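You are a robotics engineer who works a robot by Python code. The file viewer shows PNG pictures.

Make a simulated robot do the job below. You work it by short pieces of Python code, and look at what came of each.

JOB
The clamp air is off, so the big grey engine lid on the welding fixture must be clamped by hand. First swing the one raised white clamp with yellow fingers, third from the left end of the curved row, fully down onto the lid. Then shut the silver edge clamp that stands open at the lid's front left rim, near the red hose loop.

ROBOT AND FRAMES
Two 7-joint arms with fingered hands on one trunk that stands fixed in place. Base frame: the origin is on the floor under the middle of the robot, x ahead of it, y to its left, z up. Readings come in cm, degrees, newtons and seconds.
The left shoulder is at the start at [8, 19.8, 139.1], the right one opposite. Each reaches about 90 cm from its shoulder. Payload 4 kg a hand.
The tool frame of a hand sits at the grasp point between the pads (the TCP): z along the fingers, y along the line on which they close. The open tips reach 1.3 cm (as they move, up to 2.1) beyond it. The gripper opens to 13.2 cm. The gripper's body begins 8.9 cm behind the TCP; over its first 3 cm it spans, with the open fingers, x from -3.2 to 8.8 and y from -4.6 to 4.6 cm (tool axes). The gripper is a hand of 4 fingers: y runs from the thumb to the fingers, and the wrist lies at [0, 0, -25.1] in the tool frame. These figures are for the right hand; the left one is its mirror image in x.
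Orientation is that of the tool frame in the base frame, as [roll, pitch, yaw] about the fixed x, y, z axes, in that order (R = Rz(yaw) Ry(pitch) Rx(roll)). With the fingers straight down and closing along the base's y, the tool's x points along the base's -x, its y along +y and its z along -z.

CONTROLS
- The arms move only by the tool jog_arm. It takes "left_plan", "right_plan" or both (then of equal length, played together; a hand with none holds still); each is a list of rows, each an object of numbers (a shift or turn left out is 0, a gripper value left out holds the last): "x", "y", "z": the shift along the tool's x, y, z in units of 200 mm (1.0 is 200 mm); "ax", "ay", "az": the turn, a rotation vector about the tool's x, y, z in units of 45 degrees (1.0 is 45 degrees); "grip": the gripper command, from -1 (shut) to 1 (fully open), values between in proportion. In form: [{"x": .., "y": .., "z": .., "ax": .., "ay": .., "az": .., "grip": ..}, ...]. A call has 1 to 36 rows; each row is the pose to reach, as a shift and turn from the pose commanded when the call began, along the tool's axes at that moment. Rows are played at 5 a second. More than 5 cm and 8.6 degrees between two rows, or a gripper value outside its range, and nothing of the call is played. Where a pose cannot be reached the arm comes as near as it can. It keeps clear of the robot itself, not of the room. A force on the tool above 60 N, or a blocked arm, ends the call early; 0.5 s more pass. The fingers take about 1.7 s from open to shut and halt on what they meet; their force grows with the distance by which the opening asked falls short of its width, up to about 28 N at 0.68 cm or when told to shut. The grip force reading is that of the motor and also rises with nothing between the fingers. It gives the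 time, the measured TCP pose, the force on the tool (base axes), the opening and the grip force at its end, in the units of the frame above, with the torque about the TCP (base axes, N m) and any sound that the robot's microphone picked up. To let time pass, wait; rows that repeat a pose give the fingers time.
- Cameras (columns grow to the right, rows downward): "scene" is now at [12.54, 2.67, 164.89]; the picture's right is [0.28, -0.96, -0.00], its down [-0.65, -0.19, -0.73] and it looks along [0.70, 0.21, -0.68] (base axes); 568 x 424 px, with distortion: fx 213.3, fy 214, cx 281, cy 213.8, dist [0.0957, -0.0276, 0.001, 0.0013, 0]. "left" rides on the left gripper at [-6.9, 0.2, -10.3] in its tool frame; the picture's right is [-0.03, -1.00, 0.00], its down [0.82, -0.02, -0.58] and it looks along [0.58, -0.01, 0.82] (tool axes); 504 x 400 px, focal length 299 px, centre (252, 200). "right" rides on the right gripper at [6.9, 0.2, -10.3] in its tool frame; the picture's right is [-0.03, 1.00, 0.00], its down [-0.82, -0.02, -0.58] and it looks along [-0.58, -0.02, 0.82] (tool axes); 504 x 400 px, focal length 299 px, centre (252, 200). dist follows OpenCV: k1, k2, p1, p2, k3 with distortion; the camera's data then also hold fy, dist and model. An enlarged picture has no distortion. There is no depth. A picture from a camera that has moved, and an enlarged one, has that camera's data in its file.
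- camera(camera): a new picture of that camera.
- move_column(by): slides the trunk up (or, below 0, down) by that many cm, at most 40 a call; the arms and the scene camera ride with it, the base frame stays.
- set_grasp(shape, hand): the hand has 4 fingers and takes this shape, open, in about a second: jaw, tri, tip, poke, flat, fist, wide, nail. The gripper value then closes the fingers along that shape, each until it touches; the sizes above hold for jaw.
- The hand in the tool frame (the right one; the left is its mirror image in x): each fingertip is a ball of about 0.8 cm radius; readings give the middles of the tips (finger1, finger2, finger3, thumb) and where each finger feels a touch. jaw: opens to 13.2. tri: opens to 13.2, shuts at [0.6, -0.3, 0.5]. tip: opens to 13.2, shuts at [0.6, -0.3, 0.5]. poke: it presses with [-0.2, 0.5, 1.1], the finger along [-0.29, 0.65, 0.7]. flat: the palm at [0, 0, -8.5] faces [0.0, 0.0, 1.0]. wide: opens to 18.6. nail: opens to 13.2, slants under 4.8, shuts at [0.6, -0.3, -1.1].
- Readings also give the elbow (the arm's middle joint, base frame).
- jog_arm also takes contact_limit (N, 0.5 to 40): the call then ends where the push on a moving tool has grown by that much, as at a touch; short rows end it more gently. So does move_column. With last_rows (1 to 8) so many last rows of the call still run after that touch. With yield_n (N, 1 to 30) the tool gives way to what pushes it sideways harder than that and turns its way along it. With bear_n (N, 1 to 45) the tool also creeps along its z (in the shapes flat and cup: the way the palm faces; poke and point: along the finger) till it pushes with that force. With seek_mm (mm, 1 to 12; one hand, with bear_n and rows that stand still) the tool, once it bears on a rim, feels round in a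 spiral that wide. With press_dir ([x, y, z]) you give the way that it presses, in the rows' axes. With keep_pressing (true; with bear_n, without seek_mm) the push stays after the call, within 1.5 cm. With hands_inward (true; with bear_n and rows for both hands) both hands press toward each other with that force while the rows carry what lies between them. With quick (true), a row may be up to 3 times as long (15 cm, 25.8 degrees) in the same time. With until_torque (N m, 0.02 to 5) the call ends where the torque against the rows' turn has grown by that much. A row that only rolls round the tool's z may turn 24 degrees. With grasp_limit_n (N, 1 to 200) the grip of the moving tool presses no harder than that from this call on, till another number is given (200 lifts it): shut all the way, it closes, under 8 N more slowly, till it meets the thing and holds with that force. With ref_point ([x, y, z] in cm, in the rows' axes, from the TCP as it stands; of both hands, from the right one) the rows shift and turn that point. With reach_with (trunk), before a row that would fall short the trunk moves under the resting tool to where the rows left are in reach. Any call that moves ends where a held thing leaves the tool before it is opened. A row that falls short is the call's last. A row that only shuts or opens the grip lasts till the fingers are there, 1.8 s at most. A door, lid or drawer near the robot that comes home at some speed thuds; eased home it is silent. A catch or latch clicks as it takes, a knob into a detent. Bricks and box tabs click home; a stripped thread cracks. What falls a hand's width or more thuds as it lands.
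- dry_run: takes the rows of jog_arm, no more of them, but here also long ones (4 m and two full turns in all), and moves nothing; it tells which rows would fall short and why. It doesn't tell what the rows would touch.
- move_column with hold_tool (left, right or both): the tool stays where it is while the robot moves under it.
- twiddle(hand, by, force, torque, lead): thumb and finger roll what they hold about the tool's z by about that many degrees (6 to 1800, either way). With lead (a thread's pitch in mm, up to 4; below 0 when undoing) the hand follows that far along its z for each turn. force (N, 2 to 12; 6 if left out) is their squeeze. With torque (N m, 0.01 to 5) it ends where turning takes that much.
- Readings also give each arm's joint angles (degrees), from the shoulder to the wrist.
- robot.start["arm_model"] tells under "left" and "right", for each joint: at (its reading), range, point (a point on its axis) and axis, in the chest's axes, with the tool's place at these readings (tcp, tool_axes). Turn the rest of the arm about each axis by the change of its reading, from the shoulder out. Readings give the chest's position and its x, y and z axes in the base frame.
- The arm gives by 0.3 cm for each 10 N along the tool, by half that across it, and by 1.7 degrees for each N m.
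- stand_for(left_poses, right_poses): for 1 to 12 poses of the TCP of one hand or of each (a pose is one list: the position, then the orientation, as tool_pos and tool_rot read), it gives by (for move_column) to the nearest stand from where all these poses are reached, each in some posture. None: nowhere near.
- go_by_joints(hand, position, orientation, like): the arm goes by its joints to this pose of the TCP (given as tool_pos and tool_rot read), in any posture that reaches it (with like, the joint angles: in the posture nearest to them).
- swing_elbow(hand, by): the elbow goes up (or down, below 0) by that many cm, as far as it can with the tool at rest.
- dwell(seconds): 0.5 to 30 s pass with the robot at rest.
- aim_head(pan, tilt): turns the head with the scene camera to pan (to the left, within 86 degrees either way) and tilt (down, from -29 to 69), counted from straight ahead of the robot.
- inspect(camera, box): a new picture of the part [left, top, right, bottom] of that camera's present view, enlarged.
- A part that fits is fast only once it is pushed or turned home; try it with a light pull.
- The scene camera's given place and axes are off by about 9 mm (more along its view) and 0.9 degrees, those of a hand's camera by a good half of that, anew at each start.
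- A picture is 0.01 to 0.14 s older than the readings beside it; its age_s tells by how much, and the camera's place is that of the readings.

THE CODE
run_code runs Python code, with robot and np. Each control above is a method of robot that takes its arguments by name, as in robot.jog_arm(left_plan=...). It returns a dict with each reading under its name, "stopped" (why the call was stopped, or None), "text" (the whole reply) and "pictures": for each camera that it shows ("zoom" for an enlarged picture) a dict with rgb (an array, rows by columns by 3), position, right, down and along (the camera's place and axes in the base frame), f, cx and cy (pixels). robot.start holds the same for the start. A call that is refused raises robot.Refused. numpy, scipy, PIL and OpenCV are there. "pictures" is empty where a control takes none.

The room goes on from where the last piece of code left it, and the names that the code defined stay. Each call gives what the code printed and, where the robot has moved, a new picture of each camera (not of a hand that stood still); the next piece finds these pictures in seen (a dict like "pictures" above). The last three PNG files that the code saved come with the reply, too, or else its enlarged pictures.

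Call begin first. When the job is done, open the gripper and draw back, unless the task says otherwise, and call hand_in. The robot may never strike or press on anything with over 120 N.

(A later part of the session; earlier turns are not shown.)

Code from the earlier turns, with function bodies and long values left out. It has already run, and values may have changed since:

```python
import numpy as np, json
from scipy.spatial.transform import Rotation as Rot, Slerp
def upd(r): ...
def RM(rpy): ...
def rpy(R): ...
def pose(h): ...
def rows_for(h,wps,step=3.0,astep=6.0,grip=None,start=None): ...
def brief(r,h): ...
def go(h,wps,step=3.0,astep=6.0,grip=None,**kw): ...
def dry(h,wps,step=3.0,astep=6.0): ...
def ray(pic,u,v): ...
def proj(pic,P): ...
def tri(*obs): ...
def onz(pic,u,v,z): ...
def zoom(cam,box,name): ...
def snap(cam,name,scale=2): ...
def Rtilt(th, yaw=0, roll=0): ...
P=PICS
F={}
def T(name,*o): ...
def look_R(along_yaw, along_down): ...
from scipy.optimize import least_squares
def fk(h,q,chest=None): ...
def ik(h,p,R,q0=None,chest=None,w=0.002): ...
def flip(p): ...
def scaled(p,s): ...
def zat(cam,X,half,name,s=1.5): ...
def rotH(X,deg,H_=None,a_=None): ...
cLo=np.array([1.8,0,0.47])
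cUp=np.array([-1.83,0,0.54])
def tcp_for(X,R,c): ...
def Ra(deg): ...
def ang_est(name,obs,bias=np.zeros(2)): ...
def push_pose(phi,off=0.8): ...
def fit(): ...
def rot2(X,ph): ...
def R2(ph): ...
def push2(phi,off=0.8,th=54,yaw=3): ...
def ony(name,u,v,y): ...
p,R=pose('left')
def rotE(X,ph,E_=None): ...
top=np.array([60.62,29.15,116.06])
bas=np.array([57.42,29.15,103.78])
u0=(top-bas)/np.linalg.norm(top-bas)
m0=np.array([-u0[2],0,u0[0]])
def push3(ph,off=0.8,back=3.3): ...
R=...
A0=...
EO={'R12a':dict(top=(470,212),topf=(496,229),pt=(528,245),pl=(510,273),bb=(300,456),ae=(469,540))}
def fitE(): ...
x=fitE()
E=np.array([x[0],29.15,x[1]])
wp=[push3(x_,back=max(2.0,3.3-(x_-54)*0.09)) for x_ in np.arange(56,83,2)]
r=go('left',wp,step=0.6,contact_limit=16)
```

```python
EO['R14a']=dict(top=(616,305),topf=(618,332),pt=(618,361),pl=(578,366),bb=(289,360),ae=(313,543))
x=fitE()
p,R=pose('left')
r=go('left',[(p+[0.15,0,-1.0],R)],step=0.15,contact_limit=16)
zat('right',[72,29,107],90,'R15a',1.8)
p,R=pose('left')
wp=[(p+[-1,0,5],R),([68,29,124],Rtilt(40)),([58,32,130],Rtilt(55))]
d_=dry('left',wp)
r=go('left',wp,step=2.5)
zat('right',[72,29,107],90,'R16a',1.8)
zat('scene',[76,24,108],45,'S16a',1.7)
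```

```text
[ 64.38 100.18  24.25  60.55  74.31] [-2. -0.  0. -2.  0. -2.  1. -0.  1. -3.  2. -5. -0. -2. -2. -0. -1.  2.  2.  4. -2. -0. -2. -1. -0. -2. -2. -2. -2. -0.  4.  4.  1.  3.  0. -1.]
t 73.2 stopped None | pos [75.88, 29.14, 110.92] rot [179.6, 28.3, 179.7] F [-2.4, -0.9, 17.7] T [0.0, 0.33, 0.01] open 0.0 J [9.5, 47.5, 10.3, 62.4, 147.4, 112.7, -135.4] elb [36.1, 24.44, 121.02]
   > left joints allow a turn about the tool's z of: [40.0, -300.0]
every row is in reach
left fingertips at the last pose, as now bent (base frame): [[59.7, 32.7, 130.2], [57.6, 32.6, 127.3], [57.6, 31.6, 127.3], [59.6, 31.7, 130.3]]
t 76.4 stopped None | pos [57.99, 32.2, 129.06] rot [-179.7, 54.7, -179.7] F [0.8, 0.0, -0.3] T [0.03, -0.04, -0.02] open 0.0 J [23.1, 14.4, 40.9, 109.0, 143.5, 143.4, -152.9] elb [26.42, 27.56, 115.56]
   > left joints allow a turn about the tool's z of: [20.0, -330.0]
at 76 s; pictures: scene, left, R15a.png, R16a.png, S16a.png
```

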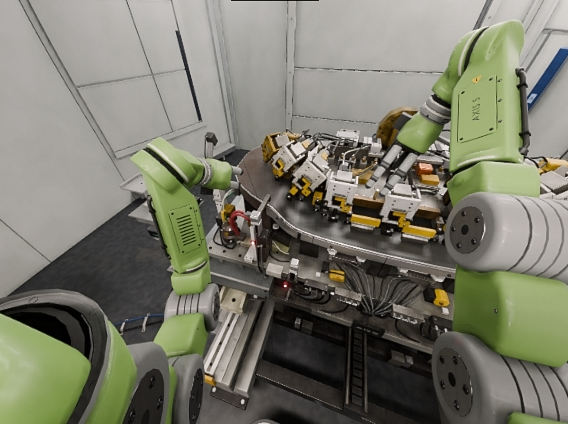

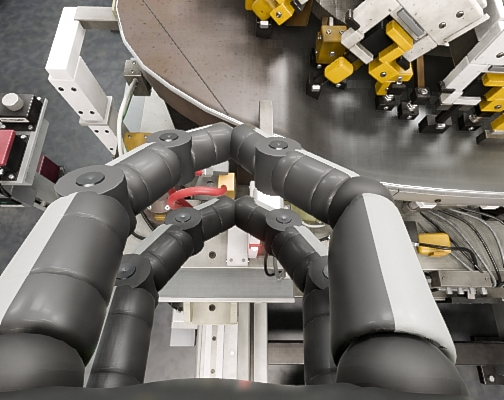

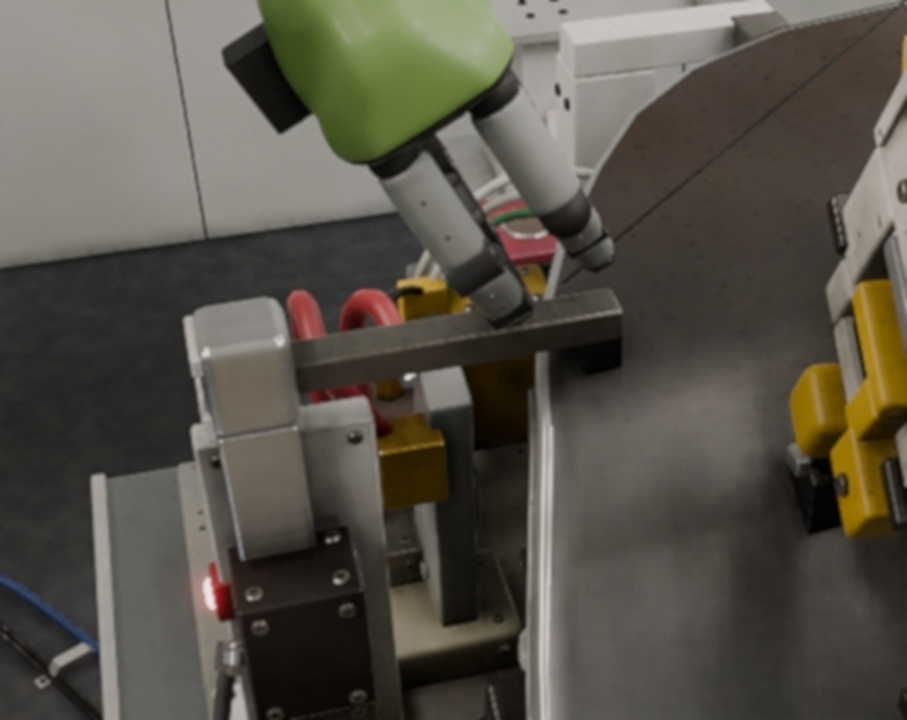

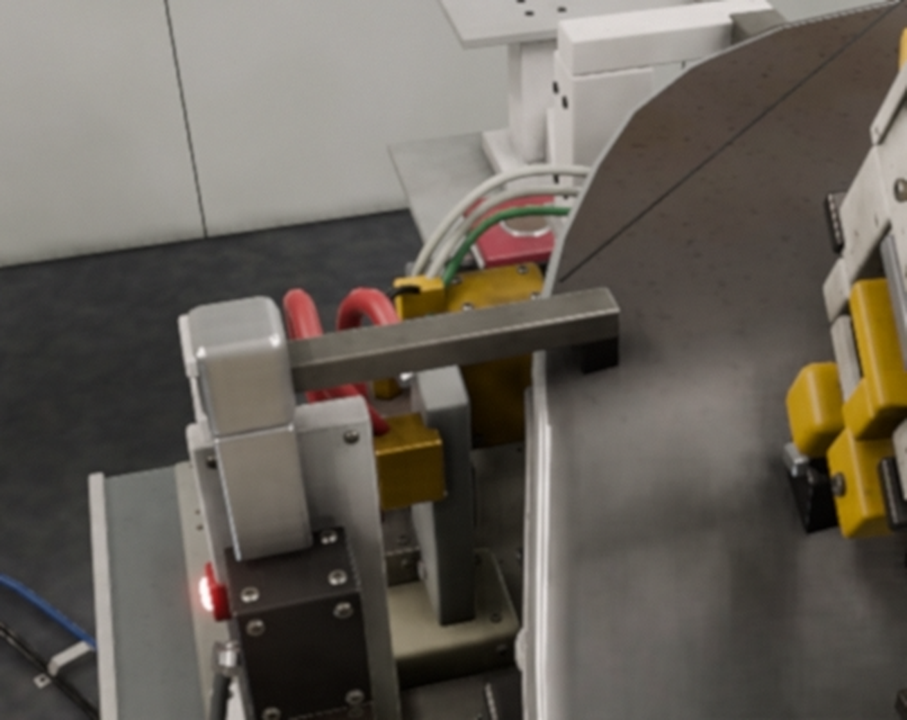

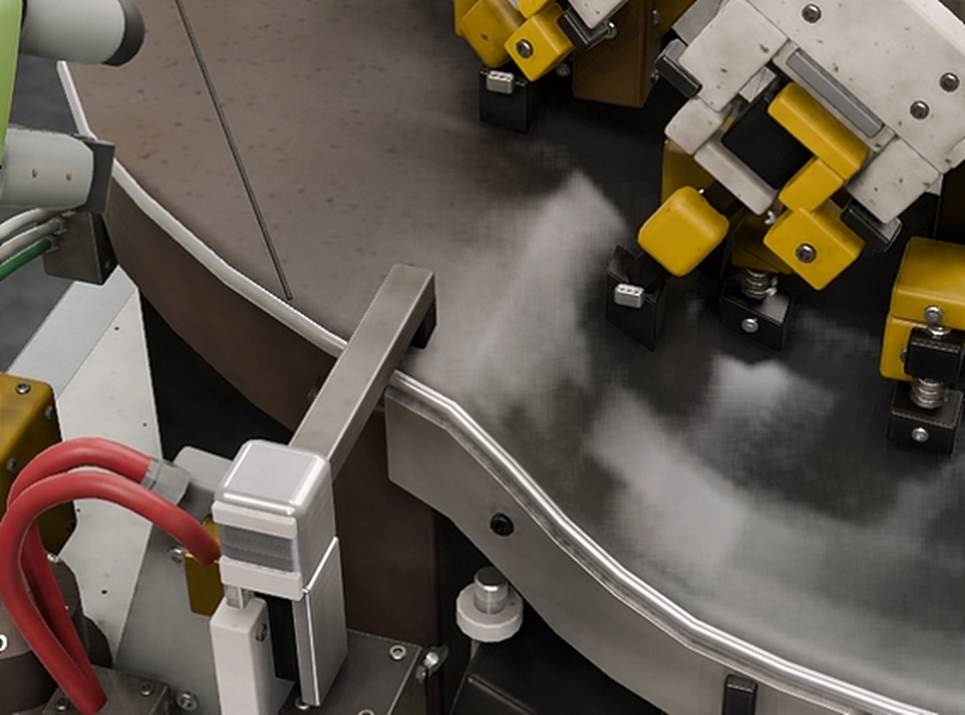

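```python
r=upd(robot.jog_arm(left_plan=[{'grip':1}]*2,grasp_limit_n=200));brief(r,'left')
r=upd(robot.dwell(seconds=6));brief(r,'left')
zat('right',[76,25,110],110,'R17a',1.8)
for k in ('ybolt','b1','b2','b3','b4'): print(k,proj(P['R17a'],rot2(F[k],70)))
p,R=pose('right');wp=[(p+[-1,-4,6],look_R(65,33))]
if 'every row' in dry('right',wp)['text']: go('right',wp)
p,R=pose('left');wp=[(p+[-2,0,5],R)]
if 'every row' in dry('left',wp)['text']: go('left',wp)
zat('scene',[78,18,110],70,'S17a',1.7)
```

```text
t 78.0 stopped None | pos [58.0, 32.2, 129.05] rot [-179.7, 54.6, -179.7] F [0.1, -0.8, -0.5] T [-0.02, 0.01, 0.03] open 13.14 J [23.0, 14.4, 41.0, 109.0, 143.4, 143.6, -153.0] elb [26.42, 27.56, 115.56]
   > left joints allow a turn about the tool's z of: [20.0, -330.0]
t 84.0 stopped None | pos [57.99, 32.2, 129.05] rot [-179.7, 54.6, -179.7] F [-0.5, 1.0, 0.3] T [0.0, 0.02, 0.01] open 13.14 J [23.0, 14.4, 41.0, 109.0, 143.4, 143.6, -153.0] elb [26.42, 27.56, 115.56]
ybolt [677.54 469.83]
b1 [745.87 207.58]
b2 [730.72 232.05]
b3 [779.99 355.16]
b4 [761.67 374.53]
every row is in reach
right fingertips at the last pose, as now bent (base frame): [[57.8, -10.1, 137.9], [59.2, -7.1, 139.2], [72.6, -13.4, 139.2], [71.2, -16.4, 137.9]]
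t 85.2 stopped None | pos [65.15, -11.87, 138.91] rot [-179.8, 21.7, -114.9] F [1.0, -0.6, -0.6] T [0.0, 0.01, -0.02] open 13.16 J [0.7, 70.7, 57.1, 2.2, 127.0, 165.2, -38.5] elb [34.94, -19.99, 145.84]
   > right joints allow a turn about the tool's z of: [210.0, -130.0]
every row is in reach
left fingertips at the last pose, as now bent (base frame): [[57.7, 39.5, 135.2], [55.6, 39.4, 132.3], [55.6, 24.8, 132.3], [57.8, 24.7, 135.2]]
t 86.3 stopped None | pos [56.31, 32.29, 134.18] rot [-179.7, 54.6, -179.7] F [0.7, 0.0, 0.0] T [-0.02, 0.01, -0.01] open 13.14 J [24.5, 13.6, 52.8, 102.5, 136.8, 154.0, -160.1] elb [27.1, 28.2, 119.55]
   > left joints allow a turn about the tool's z of: [20.0, -340.0]
at 86 s; pictures: scene, right, left, R17a.png, S17a.png
```

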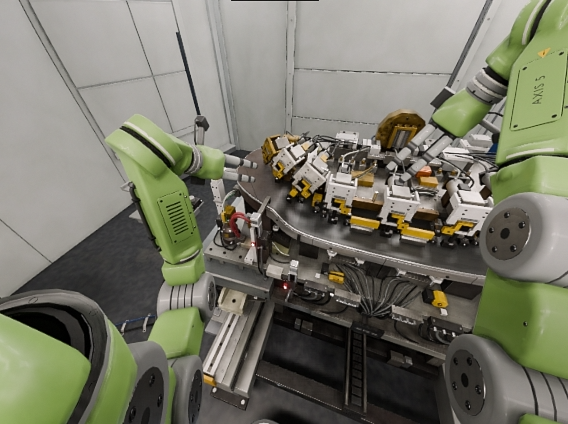

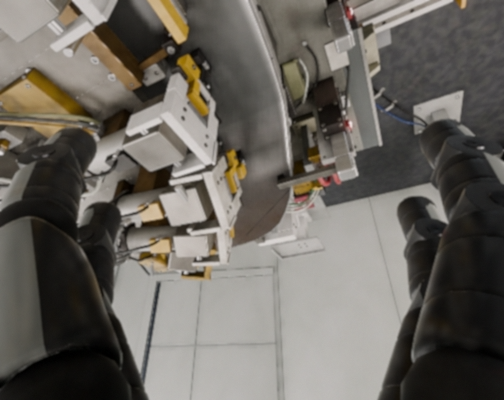

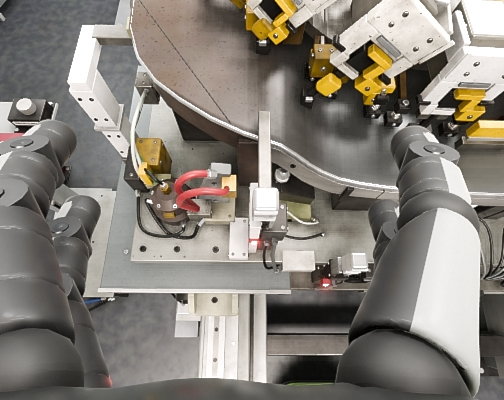

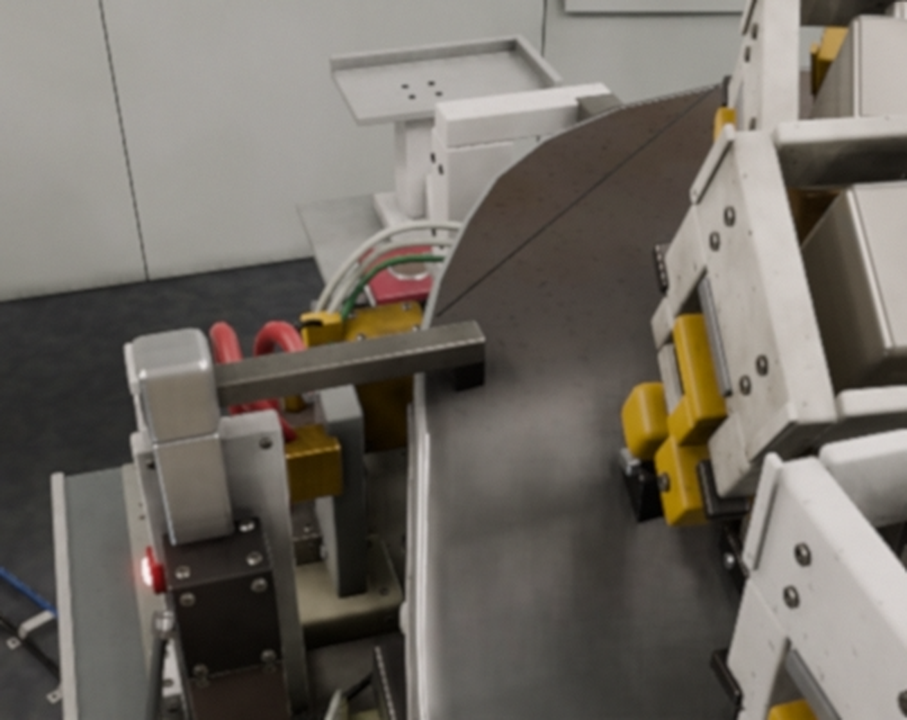

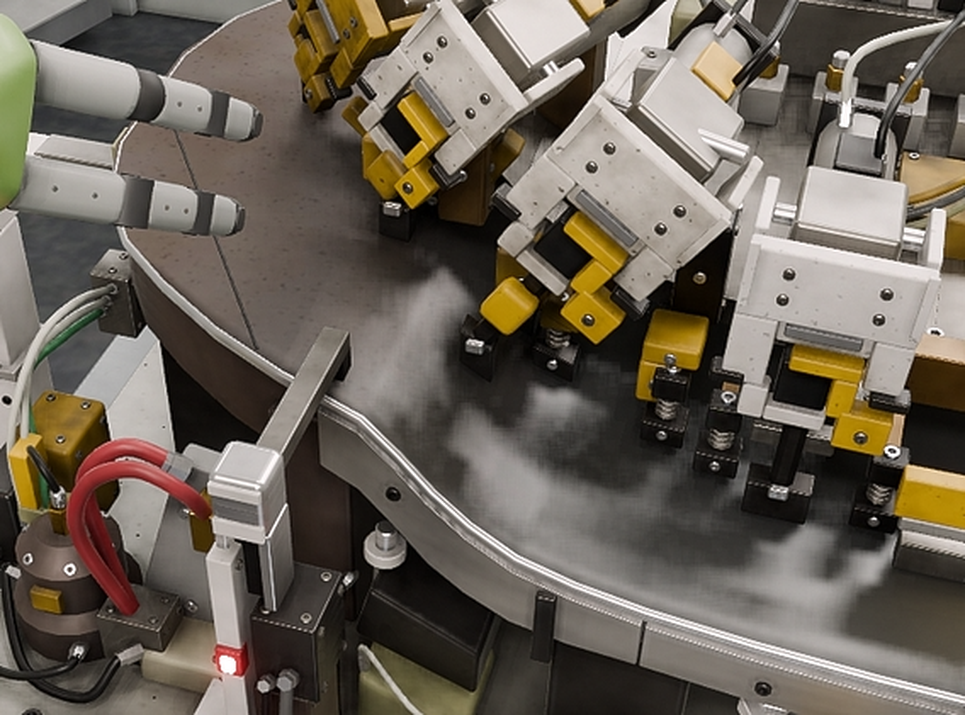

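Request:
hand_in()

```text
Handed in.
```

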